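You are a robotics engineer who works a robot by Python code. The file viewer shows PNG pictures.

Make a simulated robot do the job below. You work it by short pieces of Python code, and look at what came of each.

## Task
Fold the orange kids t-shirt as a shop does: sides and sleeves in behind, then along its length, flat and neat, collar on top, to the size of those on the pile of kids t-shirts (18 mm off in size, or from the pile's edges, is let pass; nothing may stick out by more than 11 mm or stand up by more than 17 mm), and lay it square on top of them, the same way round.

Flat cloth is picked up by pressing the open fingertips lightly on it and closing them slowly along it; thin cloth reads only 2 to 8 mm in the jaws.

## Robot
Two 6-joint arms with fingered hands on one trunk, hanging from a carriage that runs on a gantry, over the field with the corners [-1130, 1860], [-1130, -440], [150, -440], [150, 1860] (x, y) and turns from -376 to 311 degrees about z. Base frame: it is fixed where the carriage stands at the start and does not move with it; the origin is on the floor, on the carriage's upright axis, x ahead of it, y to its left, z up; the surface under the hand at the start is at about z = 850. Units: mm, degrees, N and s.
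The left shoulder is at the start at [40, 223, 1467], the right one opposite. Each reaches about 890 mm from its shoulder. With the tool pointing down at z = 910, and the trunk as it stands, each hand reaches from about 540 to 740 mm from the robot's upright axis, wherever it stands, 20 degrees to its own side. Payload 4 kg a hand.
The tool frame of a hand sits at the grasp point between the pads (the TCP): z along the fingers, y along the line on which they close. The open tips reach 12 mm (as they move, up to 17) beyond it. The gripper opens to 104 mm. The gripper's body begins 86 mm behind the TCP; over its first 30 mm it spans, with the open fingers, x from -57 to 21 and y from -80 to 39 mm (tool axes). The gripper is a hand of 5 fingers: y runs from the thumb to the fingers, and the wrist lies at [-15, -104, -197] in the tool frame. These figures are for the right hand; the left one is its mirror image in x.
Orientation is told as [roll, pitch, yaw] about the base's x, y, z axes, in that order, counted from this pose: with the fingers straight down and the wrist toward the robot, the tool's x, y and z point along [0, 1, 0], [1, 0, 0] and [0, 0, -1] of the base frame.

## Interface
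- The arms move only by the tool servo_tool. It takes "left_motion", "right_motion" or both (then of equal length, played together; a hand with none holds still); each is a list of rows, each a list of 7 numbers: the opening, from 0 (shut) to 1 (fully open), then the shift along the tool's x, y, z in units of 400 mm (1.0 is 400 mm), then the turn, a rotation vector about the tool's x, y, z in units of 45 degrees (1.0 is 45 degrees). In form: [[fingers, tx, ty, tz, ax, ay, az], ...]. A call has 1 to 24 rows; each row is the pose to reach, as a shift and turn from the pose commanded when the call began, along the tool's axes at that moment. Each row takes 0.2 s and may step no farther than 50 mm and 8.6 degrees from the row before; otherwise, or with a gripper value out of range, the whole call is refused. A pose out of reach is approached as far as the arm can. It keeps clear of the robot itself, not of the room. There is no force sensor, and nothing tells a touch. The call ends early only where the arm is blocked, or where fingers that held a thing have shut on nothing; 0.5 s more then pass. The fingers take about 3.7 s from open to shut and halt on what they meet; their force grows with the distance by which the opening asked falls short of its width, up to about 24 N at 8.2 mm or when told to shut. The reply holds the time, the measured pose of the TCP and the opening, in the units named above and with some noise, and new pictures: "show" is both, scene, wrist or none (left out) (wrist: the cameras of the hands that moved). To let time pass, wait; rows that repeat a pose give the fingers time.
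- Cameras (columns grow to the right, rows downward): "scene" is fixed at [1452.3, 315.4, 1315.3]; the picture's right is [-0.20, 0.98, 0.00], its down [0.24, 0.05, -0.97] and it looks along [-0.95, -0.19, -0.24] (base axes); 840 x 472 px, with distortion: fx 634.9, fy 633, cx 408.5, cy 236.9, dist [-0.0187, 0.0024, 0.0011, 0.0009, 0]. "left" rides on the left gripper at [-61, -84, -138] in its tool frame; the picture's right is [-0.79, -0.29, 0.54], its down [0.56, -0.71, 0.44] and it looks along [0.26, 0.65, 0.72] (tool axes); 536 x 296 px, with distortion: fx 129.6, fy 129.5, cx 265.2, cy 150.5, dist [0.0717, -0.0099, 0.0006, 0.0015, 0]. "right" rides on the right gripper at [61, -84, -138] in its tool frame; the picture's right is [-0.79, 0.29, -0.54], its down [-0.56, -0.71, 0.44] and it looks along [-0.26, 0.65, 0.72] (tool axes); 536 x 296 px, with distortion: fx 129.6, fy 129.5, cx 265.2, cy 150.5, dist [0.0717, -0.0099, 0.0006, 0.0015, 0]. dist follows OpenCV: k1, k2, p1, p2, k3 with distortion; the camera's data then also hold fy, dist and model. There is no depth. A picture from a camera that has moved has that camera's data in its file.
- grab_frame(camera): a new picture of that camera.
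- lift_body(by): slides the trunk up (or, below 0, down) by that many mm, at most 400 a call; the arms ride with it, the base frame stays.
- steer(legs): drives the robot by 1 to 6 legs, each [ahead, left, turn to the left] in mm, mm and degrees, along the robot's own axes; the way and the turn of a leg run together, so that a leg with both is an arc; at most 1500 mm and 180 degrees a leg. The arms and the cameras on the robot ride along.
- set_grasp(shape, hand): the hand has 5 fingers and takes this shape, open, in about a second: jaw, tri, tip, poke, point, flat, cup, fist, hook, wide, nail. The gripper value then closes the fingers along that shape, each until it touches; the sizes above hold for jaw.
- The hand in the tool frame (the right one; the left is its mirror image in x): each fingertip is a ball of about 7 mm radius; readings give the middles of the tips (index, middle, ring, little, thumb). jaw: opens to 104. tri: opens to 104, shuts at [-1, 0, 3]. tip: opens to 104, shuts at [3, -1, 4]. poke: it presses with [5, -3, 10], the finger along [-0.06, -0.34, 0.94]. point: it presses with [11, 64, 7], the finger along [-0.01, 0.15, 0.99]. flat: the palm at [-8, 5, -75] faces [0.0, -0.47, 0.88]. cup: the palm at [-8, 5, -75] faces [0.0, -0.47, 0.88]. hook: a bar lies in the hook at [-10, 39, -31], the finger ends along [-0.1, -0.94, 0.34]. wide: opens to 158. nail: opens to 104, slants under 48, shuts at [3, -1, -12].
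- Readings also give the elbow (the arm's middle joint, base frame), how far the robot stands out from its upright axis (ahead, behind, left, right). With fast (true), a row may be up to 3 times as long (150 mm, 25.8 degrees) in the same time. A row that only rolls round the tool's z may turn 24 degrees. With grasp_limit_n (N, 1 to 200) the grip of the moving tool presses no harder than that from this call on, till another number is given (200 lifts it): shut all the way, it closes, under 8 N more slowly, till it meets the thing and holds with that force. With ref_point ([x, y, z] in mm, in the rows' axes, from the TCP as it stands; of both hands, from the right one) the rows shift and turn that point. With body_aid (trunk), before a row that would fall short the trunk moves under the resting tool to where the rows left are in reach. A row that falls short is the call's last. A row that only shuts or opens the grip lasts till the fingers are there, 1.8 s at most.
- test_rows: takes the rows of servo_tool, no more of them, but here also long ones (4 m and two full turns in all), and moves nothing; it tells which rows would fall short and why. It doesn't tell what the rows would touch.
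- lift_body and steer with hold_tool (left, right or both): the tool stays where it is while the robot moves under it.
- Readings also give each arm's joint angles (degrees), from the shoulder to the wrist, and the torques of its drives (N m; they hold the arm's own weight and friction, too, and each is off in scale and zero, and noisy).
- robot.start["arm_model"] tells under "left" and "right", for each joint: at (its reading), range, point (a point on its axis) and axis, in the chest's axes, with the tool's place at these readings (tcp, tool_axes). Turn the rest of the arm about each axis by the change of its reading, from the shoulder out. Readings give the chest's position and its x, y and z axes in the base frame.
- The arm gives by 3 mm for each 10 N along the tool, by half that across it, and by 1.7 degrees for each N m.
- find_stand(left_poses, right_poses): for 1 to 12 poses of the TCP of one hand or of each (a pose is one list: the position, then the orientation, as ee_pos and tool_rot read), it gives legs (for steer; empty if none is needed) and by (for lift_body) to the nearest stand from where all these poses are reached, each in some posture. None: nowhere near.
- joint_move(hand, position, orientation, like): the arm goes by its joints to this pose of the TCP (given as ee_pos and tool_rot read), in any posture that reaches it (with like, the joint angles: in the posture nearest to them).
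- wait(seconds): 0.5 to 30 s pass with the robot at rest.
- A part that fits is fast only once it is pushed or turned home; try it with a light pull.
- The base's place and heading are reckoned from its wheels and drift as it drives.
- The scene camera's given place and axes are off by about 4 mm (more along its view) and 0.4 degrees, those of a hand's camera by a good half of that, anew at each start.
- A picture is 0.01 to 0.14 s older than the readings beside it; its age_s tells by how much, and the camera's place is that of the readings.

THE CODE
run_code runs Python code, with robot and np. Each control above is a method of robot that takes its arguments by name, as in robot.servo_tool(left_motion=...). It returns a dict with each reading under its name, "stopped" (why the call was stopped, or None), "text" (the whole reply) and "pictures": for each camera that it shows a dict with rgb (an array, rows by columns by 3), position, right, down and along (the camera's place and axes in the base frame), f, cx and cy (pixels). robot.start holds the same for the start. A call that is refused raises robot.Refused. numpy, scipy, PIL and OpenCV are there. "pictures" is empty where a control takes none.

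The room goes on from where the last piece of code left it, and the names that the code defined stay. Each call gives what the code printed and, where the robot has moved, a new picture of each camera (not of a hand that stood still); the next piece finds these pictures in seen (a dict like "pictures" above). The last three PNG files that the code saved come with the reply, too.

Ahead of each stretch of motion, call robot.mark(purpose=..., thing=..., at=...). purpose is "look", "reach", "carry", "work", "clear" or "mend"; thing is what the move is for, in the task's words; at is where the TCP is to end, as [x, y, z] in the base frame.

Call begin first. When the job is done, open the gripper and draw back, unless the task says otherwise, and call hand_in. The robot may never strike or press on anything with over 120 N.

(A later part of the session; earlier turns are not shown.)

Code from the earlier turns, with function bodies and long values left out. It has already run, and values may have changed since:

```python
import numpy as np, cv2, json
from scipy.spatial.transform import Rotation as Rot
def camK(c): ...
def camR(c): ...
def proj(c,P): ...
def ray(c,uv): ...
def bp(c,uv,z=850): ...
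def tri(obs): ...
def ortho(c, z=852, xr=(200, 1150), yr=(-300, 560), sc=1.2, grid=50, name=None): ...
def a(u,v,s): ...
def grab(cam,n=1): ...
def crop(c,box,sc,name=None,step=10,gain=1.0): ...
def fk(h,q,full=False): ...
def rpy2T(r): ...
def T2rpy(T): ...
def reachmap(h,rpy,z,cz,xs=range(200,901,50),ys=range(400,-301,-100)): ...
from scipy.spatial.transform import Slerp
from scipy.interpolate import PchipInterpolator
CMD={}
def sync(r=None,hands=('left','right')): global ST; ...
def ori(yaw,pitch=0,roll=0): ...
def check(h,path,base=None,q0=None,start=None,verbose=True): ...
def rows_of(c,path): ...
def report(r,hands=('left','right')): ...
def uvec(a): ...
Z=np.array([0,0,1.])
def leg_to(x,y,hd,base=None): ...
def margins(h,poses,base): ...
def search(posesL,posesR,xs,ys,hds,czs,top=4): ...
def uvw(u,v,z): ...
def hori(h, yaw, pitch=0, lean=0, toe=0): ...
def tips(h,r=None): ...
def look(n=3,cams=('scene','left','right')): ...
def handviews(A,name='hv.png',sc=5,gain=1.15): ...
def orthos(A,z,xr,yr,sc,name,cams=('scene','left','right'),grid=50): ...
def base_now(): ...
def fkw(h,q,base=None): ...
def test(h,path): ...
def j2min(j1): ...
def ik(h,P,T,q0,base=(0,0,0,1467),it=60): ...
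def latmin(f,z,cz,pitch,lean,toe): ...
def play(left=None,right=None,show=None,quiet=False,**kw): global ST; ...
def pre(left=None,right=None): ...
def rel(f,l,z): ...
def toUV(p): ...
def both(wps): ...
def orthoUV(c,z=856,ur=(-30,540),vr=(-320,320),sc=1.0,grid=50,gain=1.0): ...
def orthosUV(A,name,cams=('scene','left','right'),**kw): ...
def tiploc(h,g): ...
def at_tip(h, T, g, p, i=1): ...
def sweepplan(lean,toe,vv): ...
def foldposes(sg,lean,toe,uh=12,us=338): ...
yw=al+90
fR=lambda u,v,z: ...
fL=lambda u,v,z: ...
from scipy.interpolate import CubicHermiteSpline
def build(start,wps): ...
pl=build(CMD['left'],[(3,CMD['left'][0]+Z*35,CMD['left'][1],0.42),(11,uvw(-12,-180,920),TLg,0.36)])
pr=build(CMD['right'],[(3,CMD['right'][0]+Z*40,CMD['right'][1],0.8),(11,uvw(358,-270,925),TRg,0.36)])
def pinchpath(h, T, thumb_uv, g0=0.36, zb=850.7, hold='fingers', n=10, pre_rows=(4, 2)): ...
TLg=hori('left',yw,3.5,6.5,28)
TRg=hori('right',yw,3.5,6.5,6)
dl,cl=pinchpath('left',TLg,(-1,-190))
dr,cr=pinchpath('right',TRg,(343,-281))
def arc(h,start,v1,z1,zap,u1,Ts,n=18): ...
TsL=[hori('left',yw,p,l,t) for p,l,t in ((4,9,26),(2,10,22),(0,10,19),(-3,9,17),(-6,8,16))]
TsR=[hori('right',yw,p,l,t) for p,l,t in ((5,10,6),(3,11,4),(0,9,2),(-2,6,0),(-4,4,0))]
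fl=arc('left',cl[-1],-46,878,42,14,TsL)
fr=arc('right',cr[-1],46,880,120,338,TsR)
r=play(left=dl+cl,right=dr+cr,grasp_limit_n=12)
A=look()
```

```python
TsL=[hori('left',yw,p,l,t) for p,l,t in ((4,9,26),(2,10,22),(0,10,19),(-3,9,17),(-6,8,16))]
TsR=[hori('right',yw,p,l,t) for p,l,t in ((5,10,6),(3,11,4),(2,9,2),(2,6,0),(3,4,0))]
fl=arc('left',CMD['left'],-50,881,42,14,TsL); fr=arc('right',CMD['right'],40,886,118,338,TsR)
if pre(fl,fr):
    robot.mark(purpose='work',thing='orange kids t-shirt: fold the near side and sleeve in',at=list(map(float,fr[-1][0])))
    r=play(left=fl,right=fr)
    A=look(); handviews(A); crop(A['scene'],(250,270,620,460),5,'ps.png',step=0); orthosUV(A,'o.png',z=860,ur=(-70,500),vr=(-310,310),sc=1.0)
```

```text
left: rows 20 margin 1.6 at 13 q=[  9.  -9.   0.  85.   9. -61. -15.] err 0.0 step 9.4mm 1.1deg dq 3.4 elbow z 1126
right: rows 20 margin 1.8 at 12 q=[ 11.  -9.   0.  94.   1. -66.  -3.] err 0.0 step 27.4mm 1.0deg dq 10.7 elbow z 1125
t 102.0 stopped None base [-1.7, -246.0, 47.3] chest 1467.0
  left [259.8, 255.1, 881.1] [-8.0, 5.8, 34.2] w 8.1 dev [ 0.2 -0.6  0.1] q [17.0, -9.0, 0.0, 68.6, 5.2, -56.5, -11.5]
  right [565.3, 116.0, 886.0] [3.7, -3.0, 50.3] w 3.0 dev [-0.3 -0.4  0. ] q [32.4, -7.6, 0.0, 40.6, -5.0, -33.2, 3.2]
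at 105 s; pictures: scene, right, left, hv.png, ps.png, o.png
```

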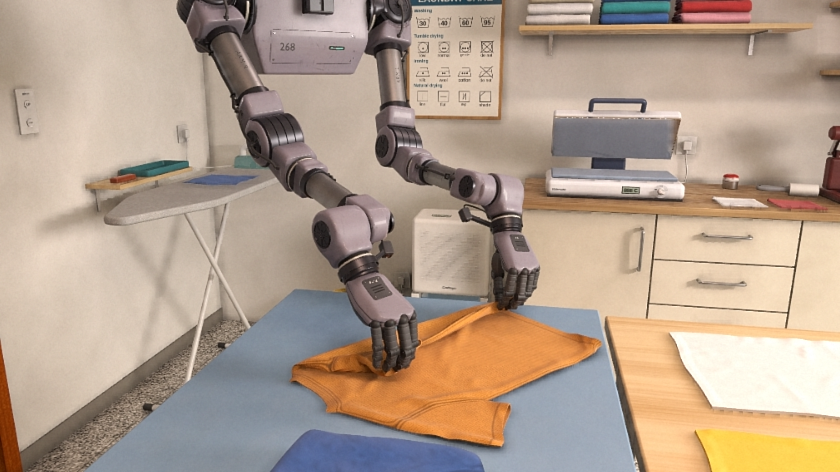

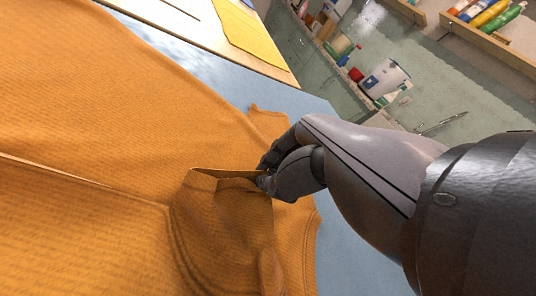

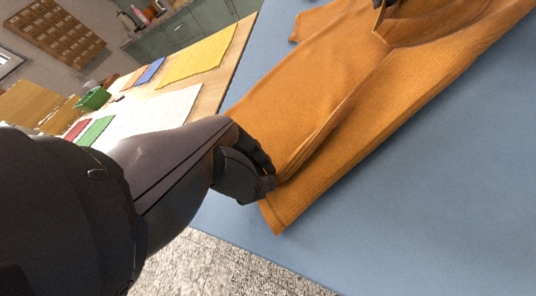

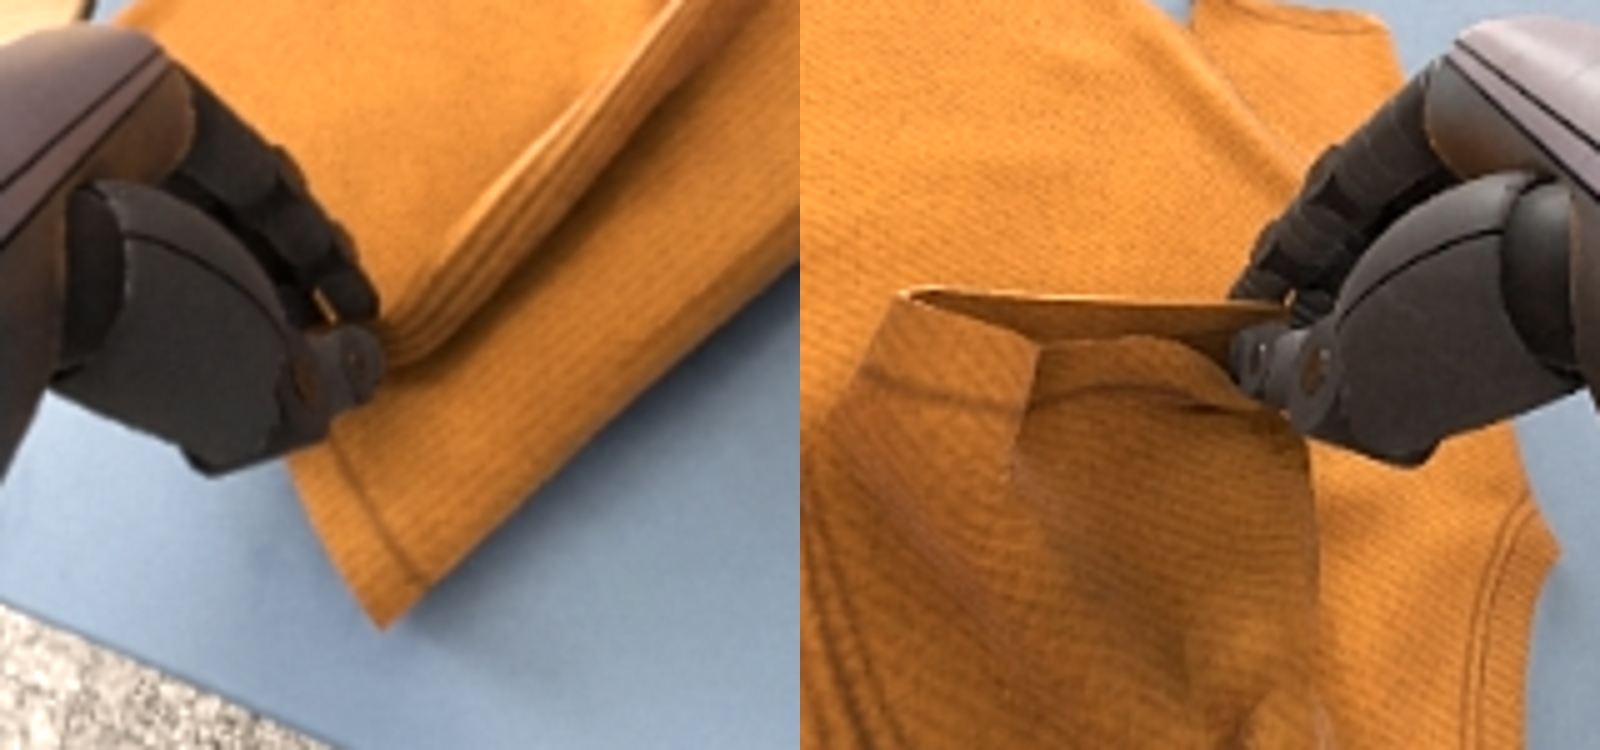

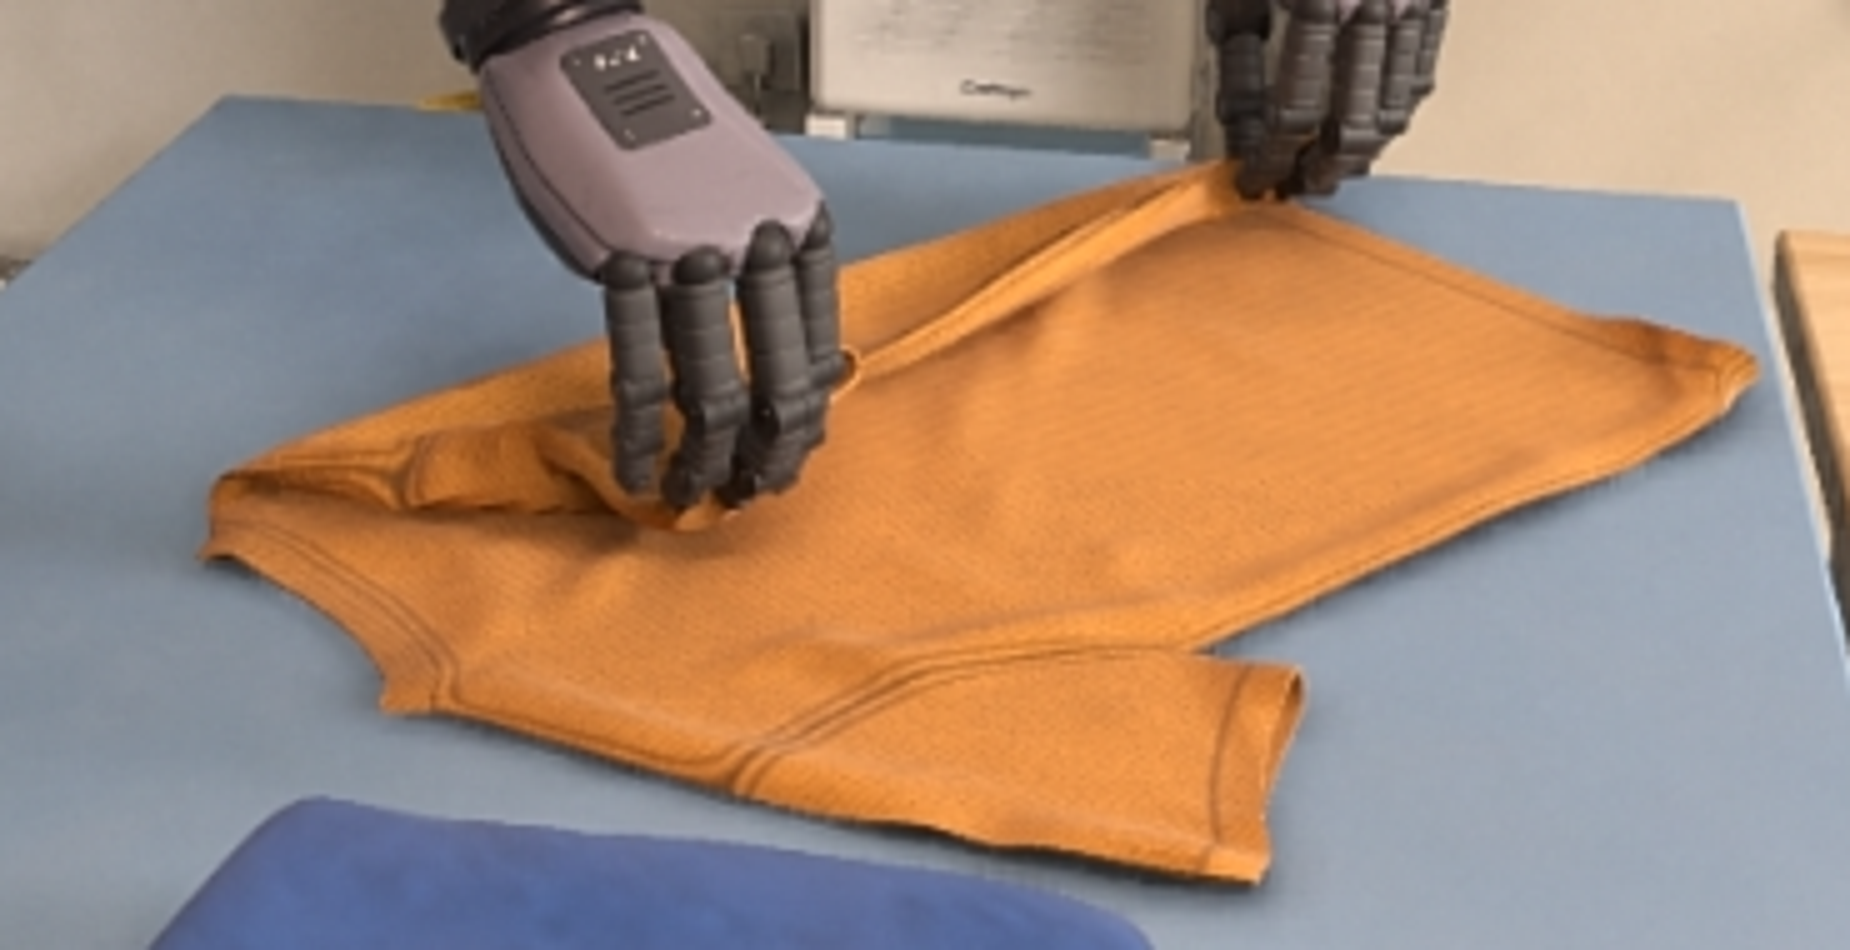

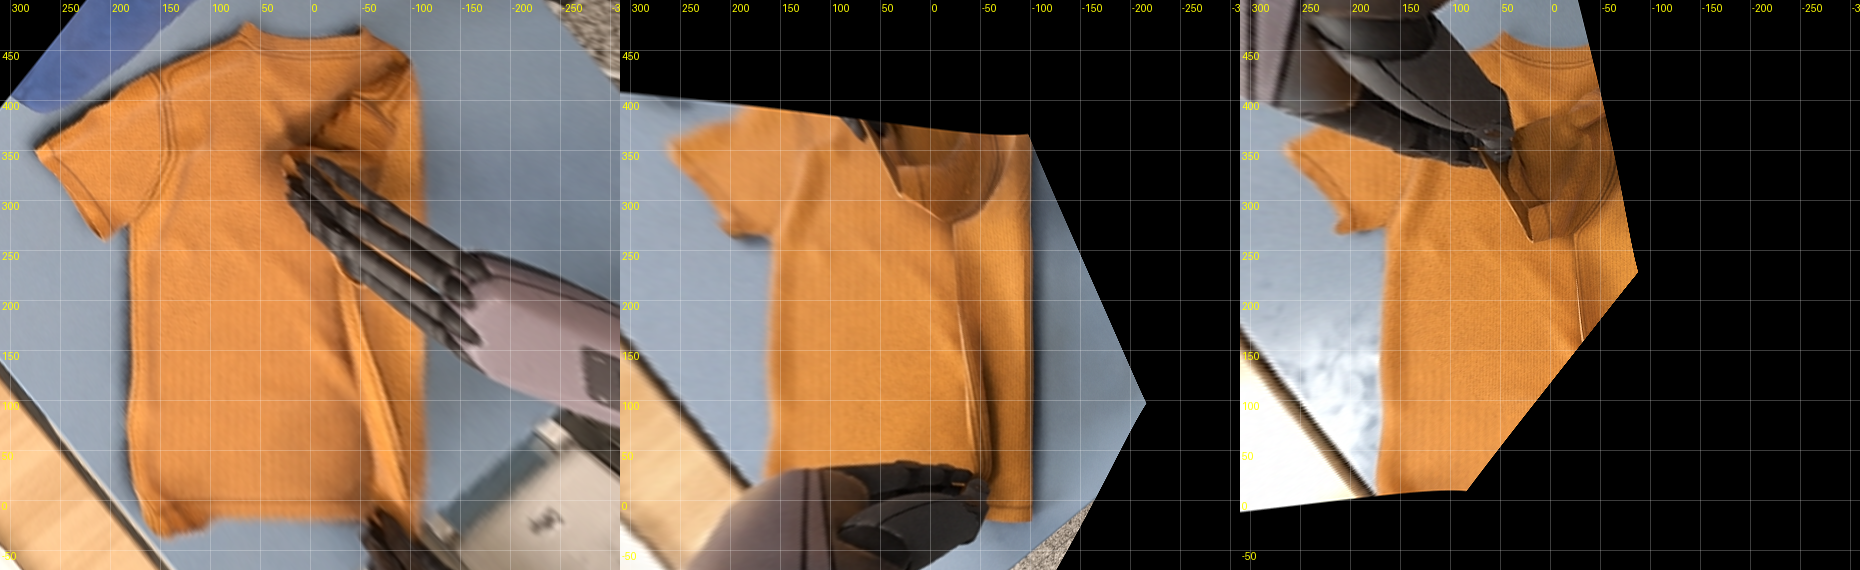

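```python
TLs=hori('left',yw,10,7,14); TRs=hori('right',yw,14,4,0)
tL=lambda u,v,z,g,T=TLs: at_tip('left',T,g,uvw(u,v,z),4)
tR=lambda u,v,z,g,T=TRs: at_tip('right',T,g,uvw(u,v,z),4)
TL0=hori('left',yw,2,8,16); TR0=hori('right',yw,7,4,0)
pl=build(CMD['left'],[(3,uvw(14,-47,874),TL0,0),(7,tL(11,-55,863,0.4),TLs,0.4),(6,tL(12,-14,861.5,0.44),TLs,0.44),(2,tL(12,-4,873,0.44),TLs,0.44),(6,uvw(-20,10,975),hori('left',yw,4,8,16),0.44)])
pr=build(CMD['right'],[(3,uvw(338,43,877),TR0,0),(7,tR(338,36,865,0.4),TRs,0.4),(6,tR(339,76,862,0.44),hori('right',yw,17,4,0),0.44),(2,tR(339,84,874,0.44),hori('right',yw,17,4,0),0.44),(6,uvw(385,20,990),hori('right',yw,4,7,12),0.44)])
if pre(pl,pr):
    robot.mark(purpose='clear',thing='orange kids t-shirt, near flap',at=list(map(float,pr[-1][0])))
    r=play(left=pl,right=pr)
    A=look(4); crop(A['scene'],(250,270,620,460),5,'ps.png',step=0); orthosUV(A,'o.png',z=860,ur=(-70,500),vr=(-310,310),sc=1.0)
```

```text
left: rows 24 margin 2.4 at 9 q=[ 12.  -9.   0.  70.  11. -38. -17.] err 0.0 step 20.2mm 2.7deg dq 5.3 elbow z 1141
right: rows 24 margin 3.9 at 15 q=[ 50.  -5.   0.   6.  35.  -1. -35.] err 28.4 step 31.5mm 3.0deg dq 33.2 elbow z 1172
right hand would fall short row 13, 14, 15, 16, 17, 18, 19 (row 13: the arm is stretched; short by 6.0 mm and 0.0 degrees; another posture of the arm reaches the last pose; with body_aid the robot looks for a place from which the rows are in reach)
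at 108 s; pictures: scene
```

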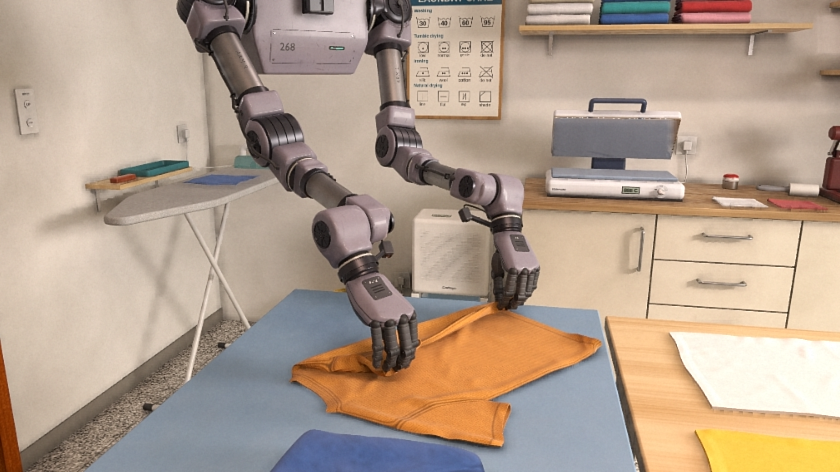

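```python
b=base_now(); b70=b[:3]+(1397,)
TLs=hori('left',yw,9,8,20); TL0=hori('left',yw,1,9,19); TRs=hori('right',yw,10,4,0)
def relpath():
    pl=build(CMD['left'],[(3,uvw(14,-47,874),TL0,0),(7,tL(11,-55,863,0.4,TLs),TLs,0.4),(6,tL(10,-14,861.5,0.44,TLs),TLs,0.44),(2,tL(10,-4,873,0.44,TLs),TLs,0.44),(6,uvw(-25,10,975),hori('left',yw,4,8,20),0.44)])
    pr=build(CMD['right'],[(3,uvw(338,43,877),TR0,0),(7,tR(338,36,865,0.4,TRs),TRs,0.4),(6,tR(339,76,862,0.44,TRs),TRs,0.44),(2,tR(339,84,874,0.44,TRs),TRs,0.44),(6,uvw(385,40,990),hori('right',yw,4,7,12),0.44)])
    return pl,pr
pl,pr=relpath()
check('left',[tuple(CMD['left'])]+pl,b70); check('right',[tuple(CMD['right'])]+pr,b70)
```

```text
left: rows 25 margin 0.7 at 0 q=[ 16. -11.   0.  82.   3. -70. -10.] err 0.0 step 20.8mm 2.6deg dq 4.4 elbow z 1071
right: rows 25 margin 5.8 at 3 q=[ 27.  -9.   0.  60.  -5. -43.   1.] err 0.0 step 28.9mm 2.3deg dq 10.5 elbow z 1107
at 108 s; pictures: none, as the robot has not moved
```

```python
robot.mark(purpose='work',thing='orange kids t-shirt: lay the near flap down',at=list(map(float,pr[15][0])))
r=robot.lift_body(by=-65,hold_tool='both'); sync(r); report(r)
pl,pr=relpath()
if pre(pl,pr):
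    r=play(left=pl,right=pr)
    A=look(4); crop(A['scene'],(250,270,620,460),5,'ps.png',step=0); orthosUV(A,'o.png',z=860,ur=(-70,500),vr=(-310,310),sc=1.0)
```

```text
t 110.7 stopped None base [-1.7, -245.9, 47.3] chest 1404.9
  left [259.7, 254.9, 881.1] [-8.0, 5.8, 34.2] w 8.1 dev [0. 0. 0.] q [16.0, -10.4, 0.0, 81.3, 3.2, -68.1, -10.3]
  right [565.6, 115.7, 885.9] [3.8, -3.1, 50.3] w 3.0 dev [0. 0. 0.] q [28.4, -8.6, 0.0, 59.3, -4.8, -47.8, 1.5]
left: rows 24 margin 1.2 at 0 q=[ 15. -10.   0.  82.   5. -66. -12.] err 0.0 step 20.8mm 2.5deg dq 4.4 elbow z 1078
right: rows 24 margin 6.0 at 2 q=[ 27.  -9.   0.  58.  -5. -41.   2.] err 0.0 step 28.9mm 2.3deg dq 11.4 elbow z 1115
t 116.5 stopped None base [-1.7, -245.9, 47.3] chest 1402.0
  left [268.6, 327.0, 974.7] [-8.2, -3.7, 30.0] w 44.8 dev [ 0.3  0.3 -0.3] q [23.0, -2.6, 0.0, 87.9, 15.8, -73.5, -14.1]
  right [601.9, 86.3, 990.0] [7.2, -3.9, 61.7] w 45.5 dev [0.3 0.1 0. ] q [31.1, 0.5, 0.0, 77.4, 16.5, -70.2, -12.4]
at 116 s; pictures: scene, right, left, ps.png, o.png
```

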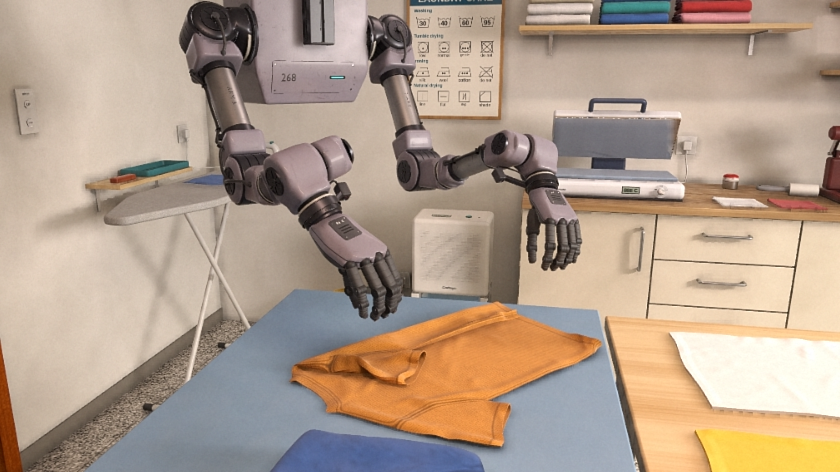

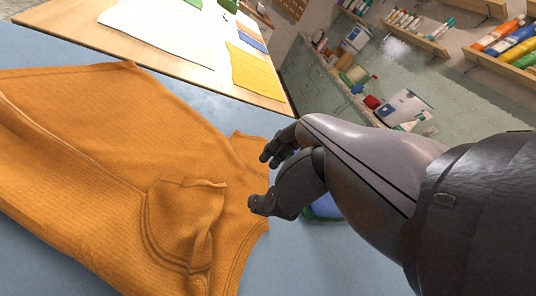

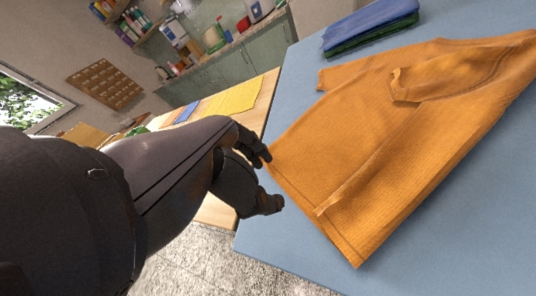

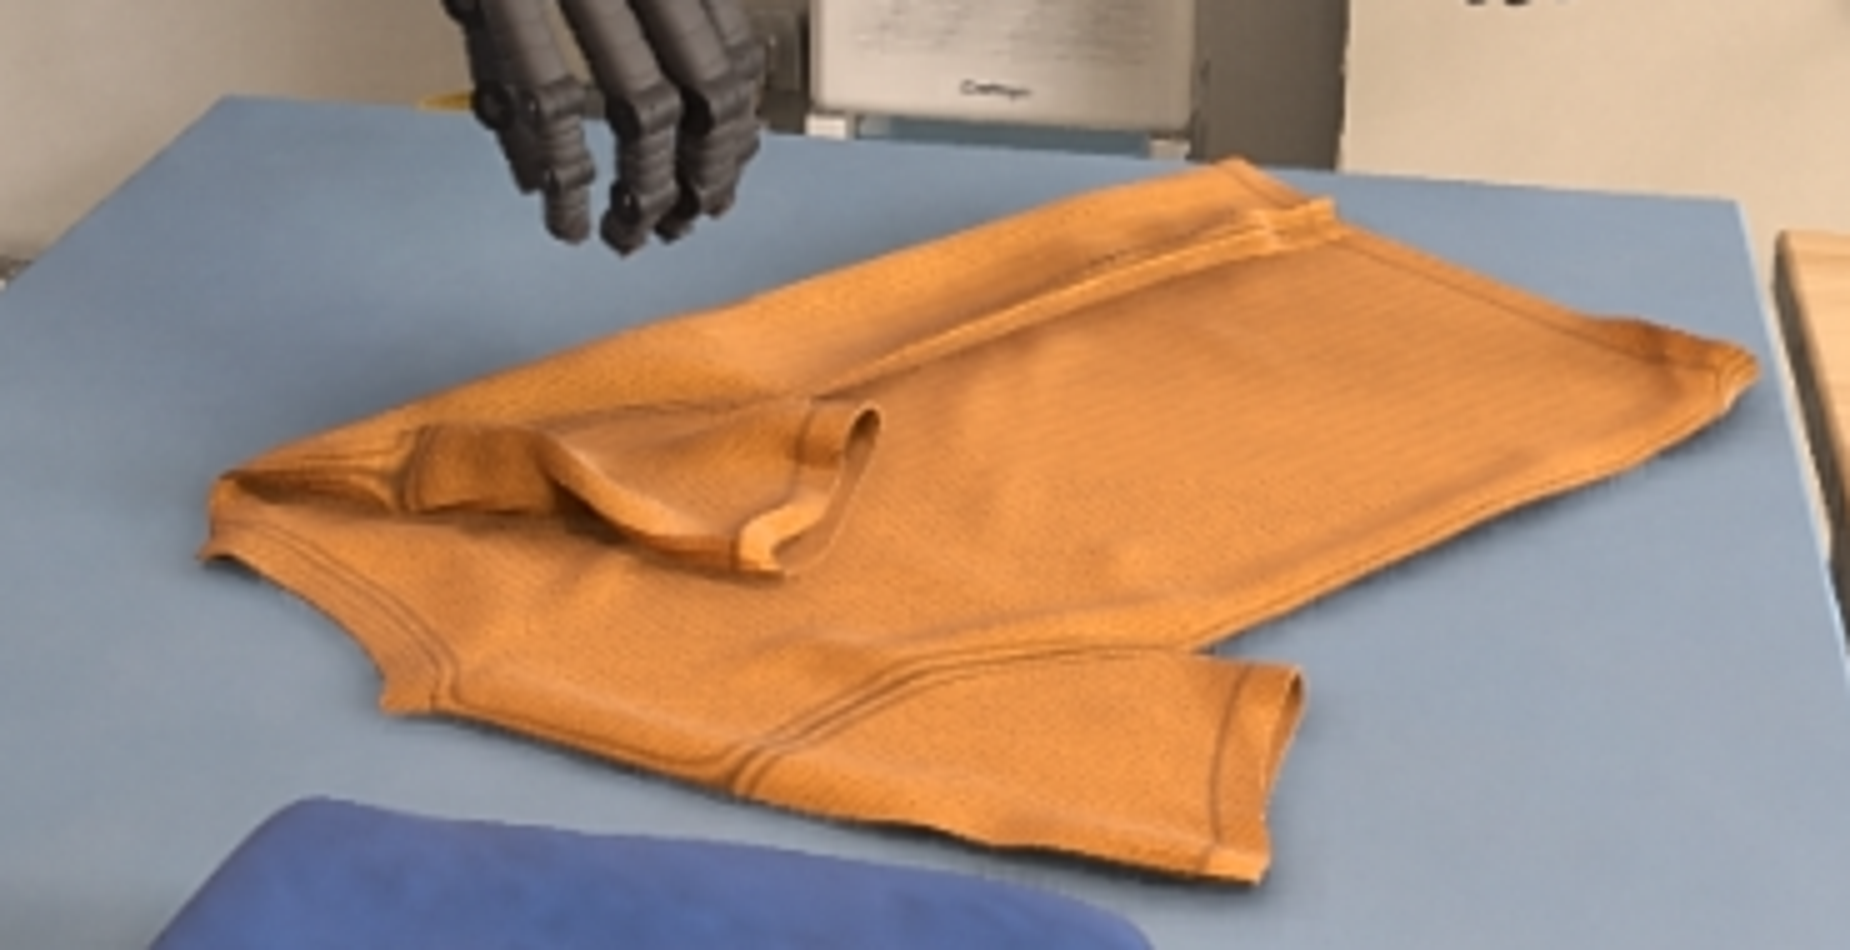

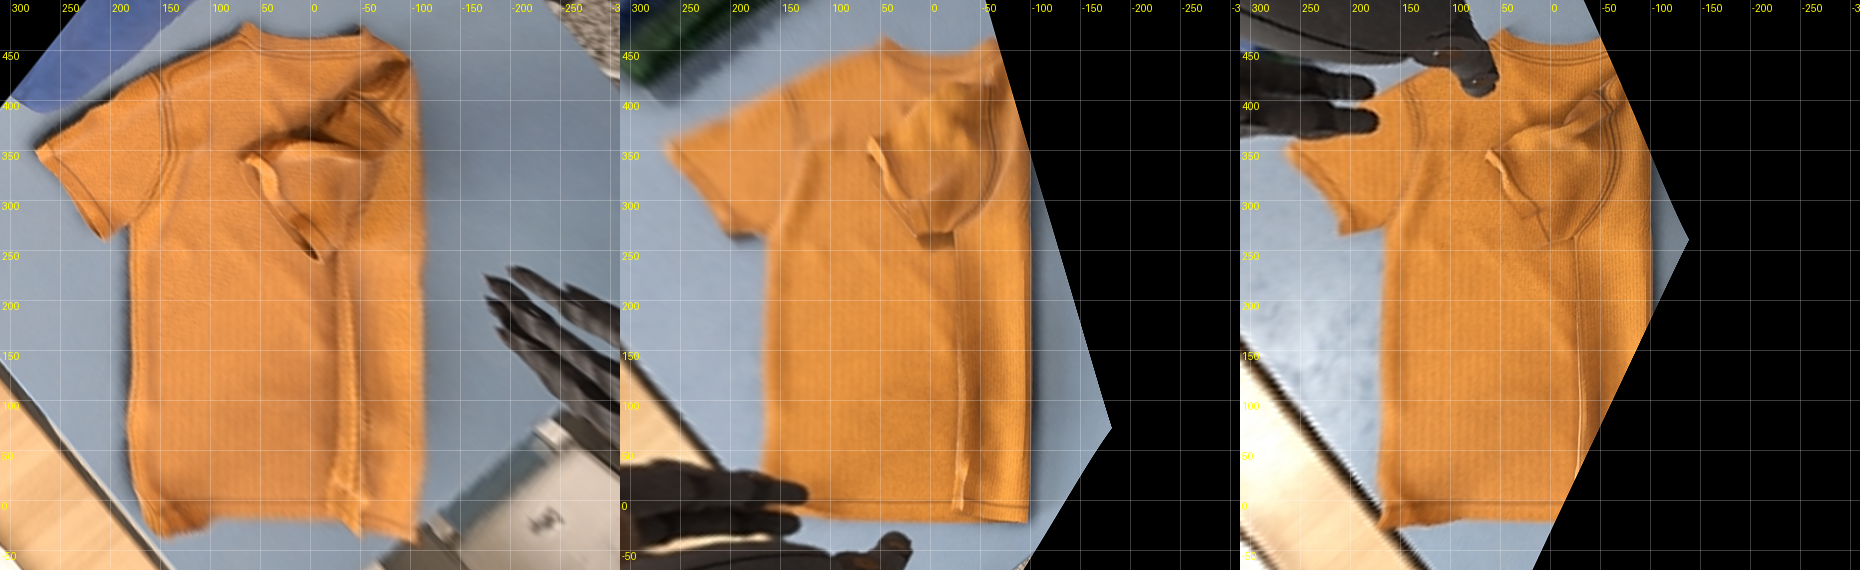

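```python
Tq=hori('right',yw,0,4,8)
fq=lambda u,v,z: at_tip('right',Tq,0.06,uvw(u,v,z),1)
pr=build(CMD['right'],[(7,fq(388,-62,895),Tq,0.08),(3,fq(388,-58,862),Tq,0.08),(4,fq(378,-15,859.5),Tq,0.08),(6,fq(350,58,859.5),Tq,0.08),(2,fq(348,68,874),Tq,0.1),(6,uvw(365,80,965),hori('right',yw,0,6,20),0.36)])
if pre(None,pr):
    robot.mark(purpose='work',thing='orange kids t-shirt: smooth the near sleeve',at=list(map(float,pr[19][0])))
    r=play(right=pr)
    A=look(4); crop(A['scene'],(250,270,620,460),5,'ps.png',step=0); orthosUV(A,'o.png',z=860,ur=(-70,500),vr=(-310,310),sc=1.0)
```

```text
right: rows 28 margin 7.9 at 12 q=[ 16.  -3.   0.  79.   7. -59. -11.] err 0.0 step 25.5mm 2.0deg dq 4.6 elbow z 1070
t 123.1 stopped None base [-1.7, -245.9, 47.3] chest 1402.1
  right [611.6, 130.1, 965.8] [6.5, 0.0, 69.9] w 35.5 dev [-0.4  0.4  0.8] q [43.5, -1.1, 0.0, 53.6, 19.0, -64.9, -22.9]
at 123 s; pictures: scene, right, ps.png, o.png
```

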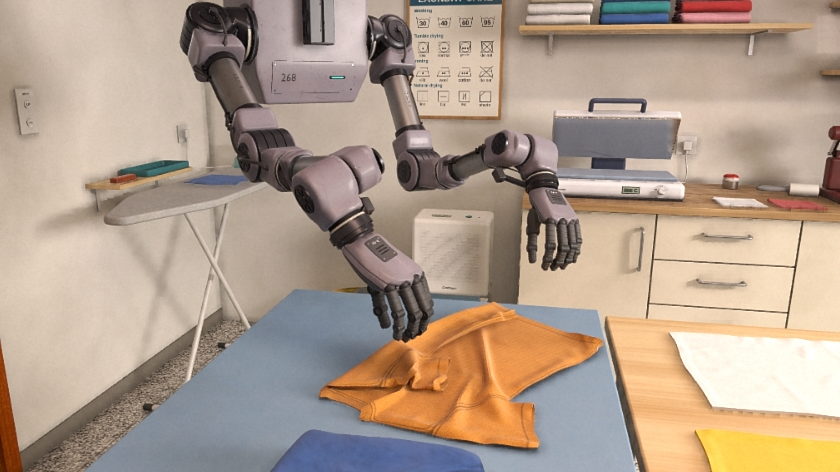

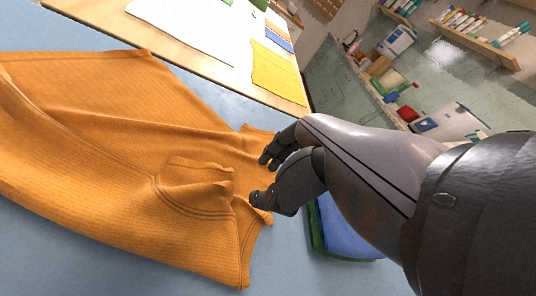

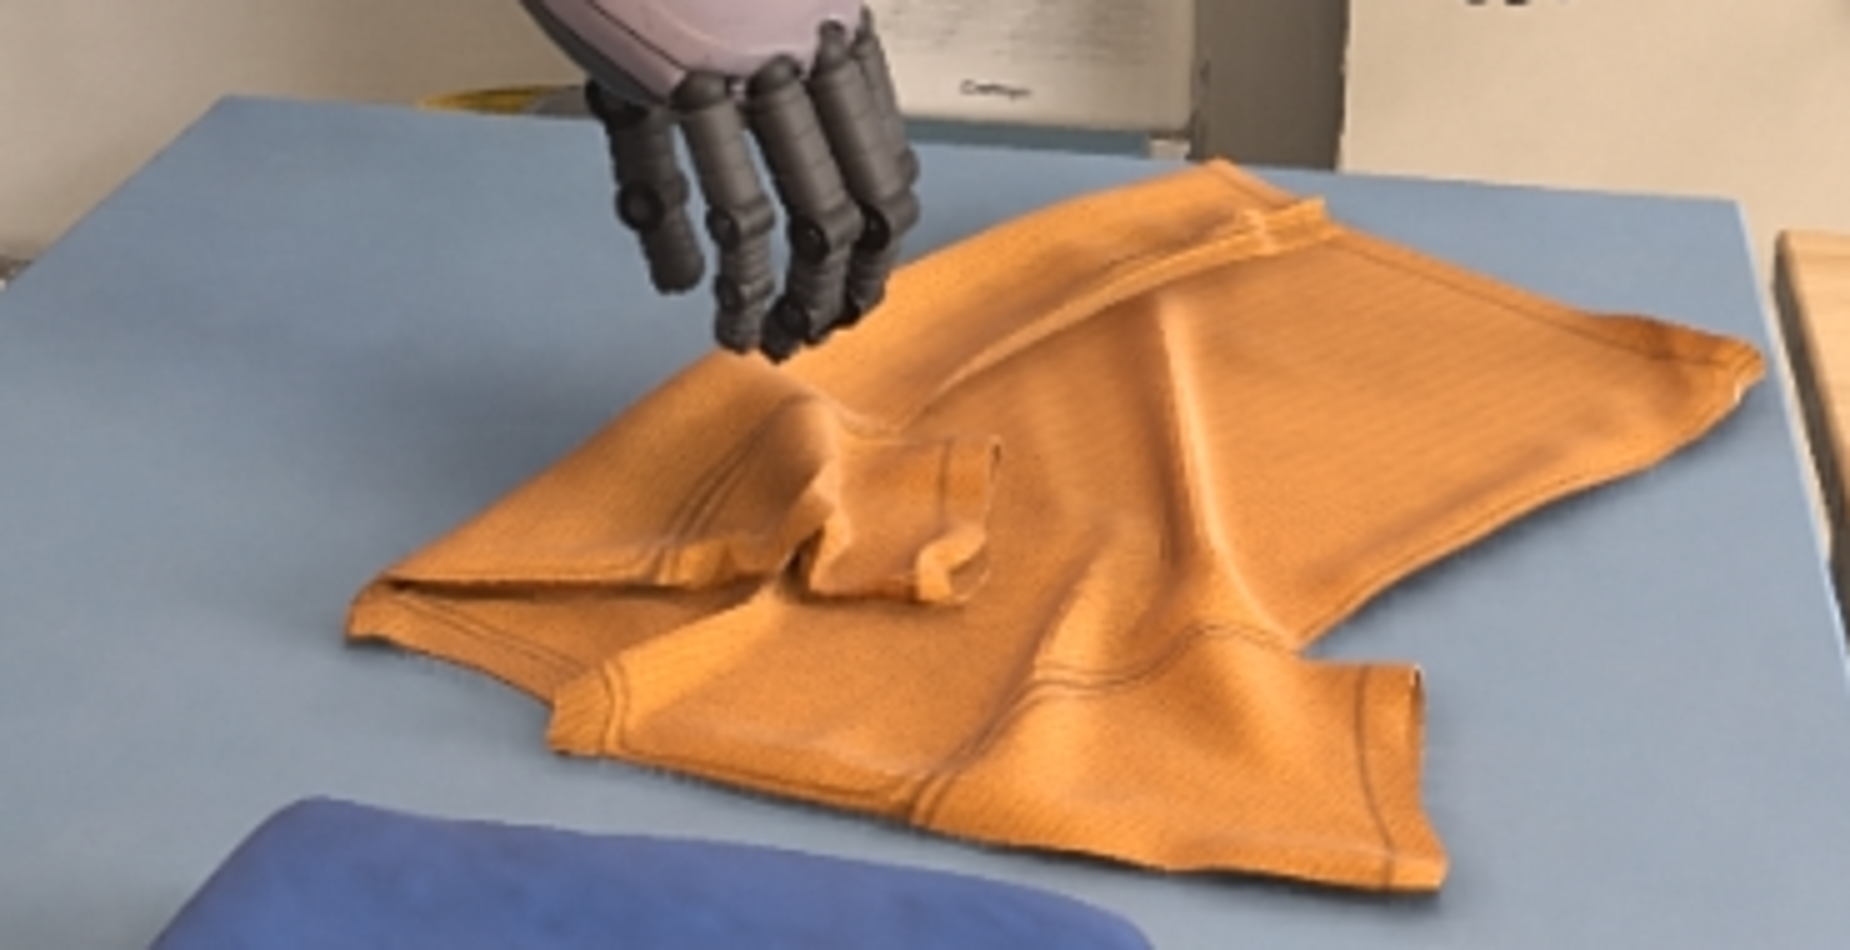

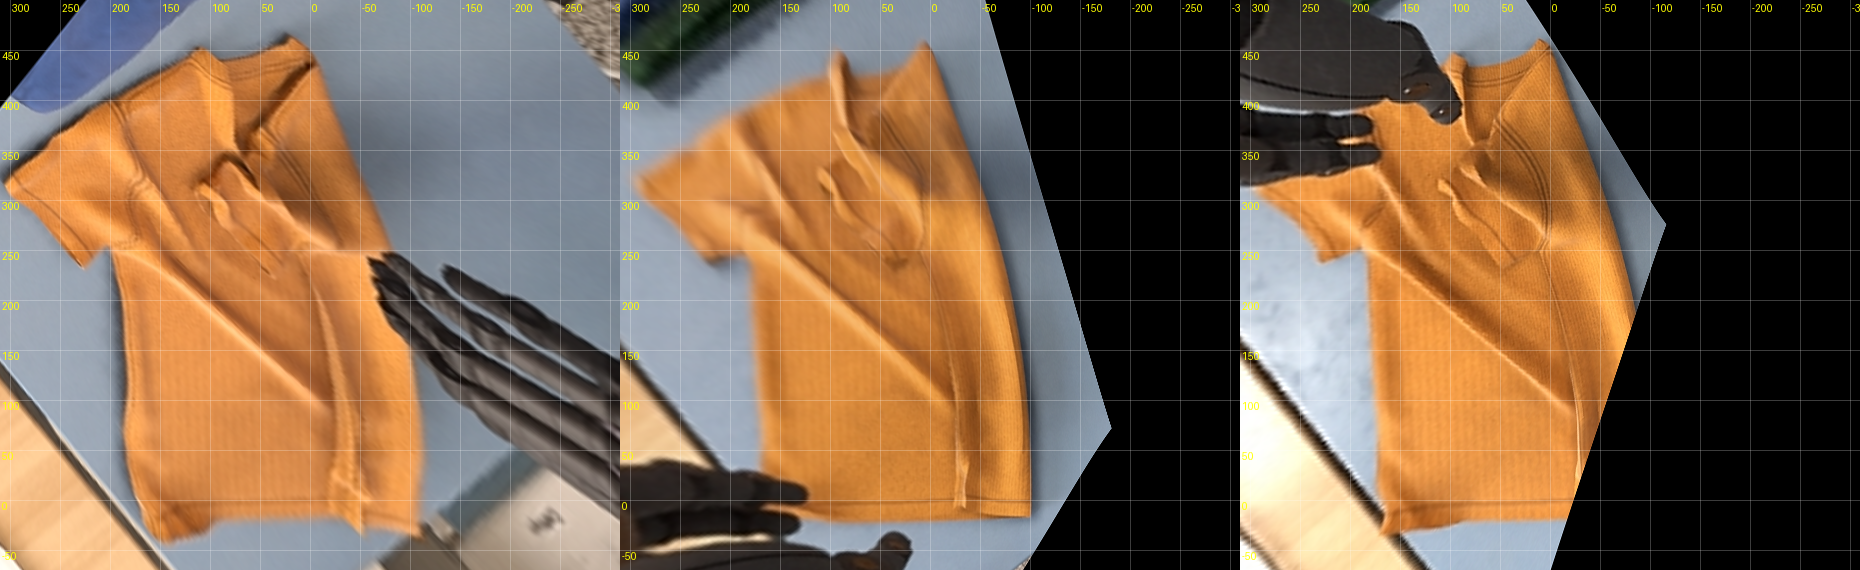

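```python
A=look(8)
crop(A['right'],(0,30,300,296),5,'pr.png',step=0,gain=1.15)
crop(A['left'],(240,10,536,286),5,'pl.png',step=0,gain=1.15)
orthosUV(A,'o.png',z=864,ur=(-50,490),vr=(-130,320),sc=1.4,grid=25)
```

```text
at 123 s; pictures: pr.png, pl.png, o.png
```

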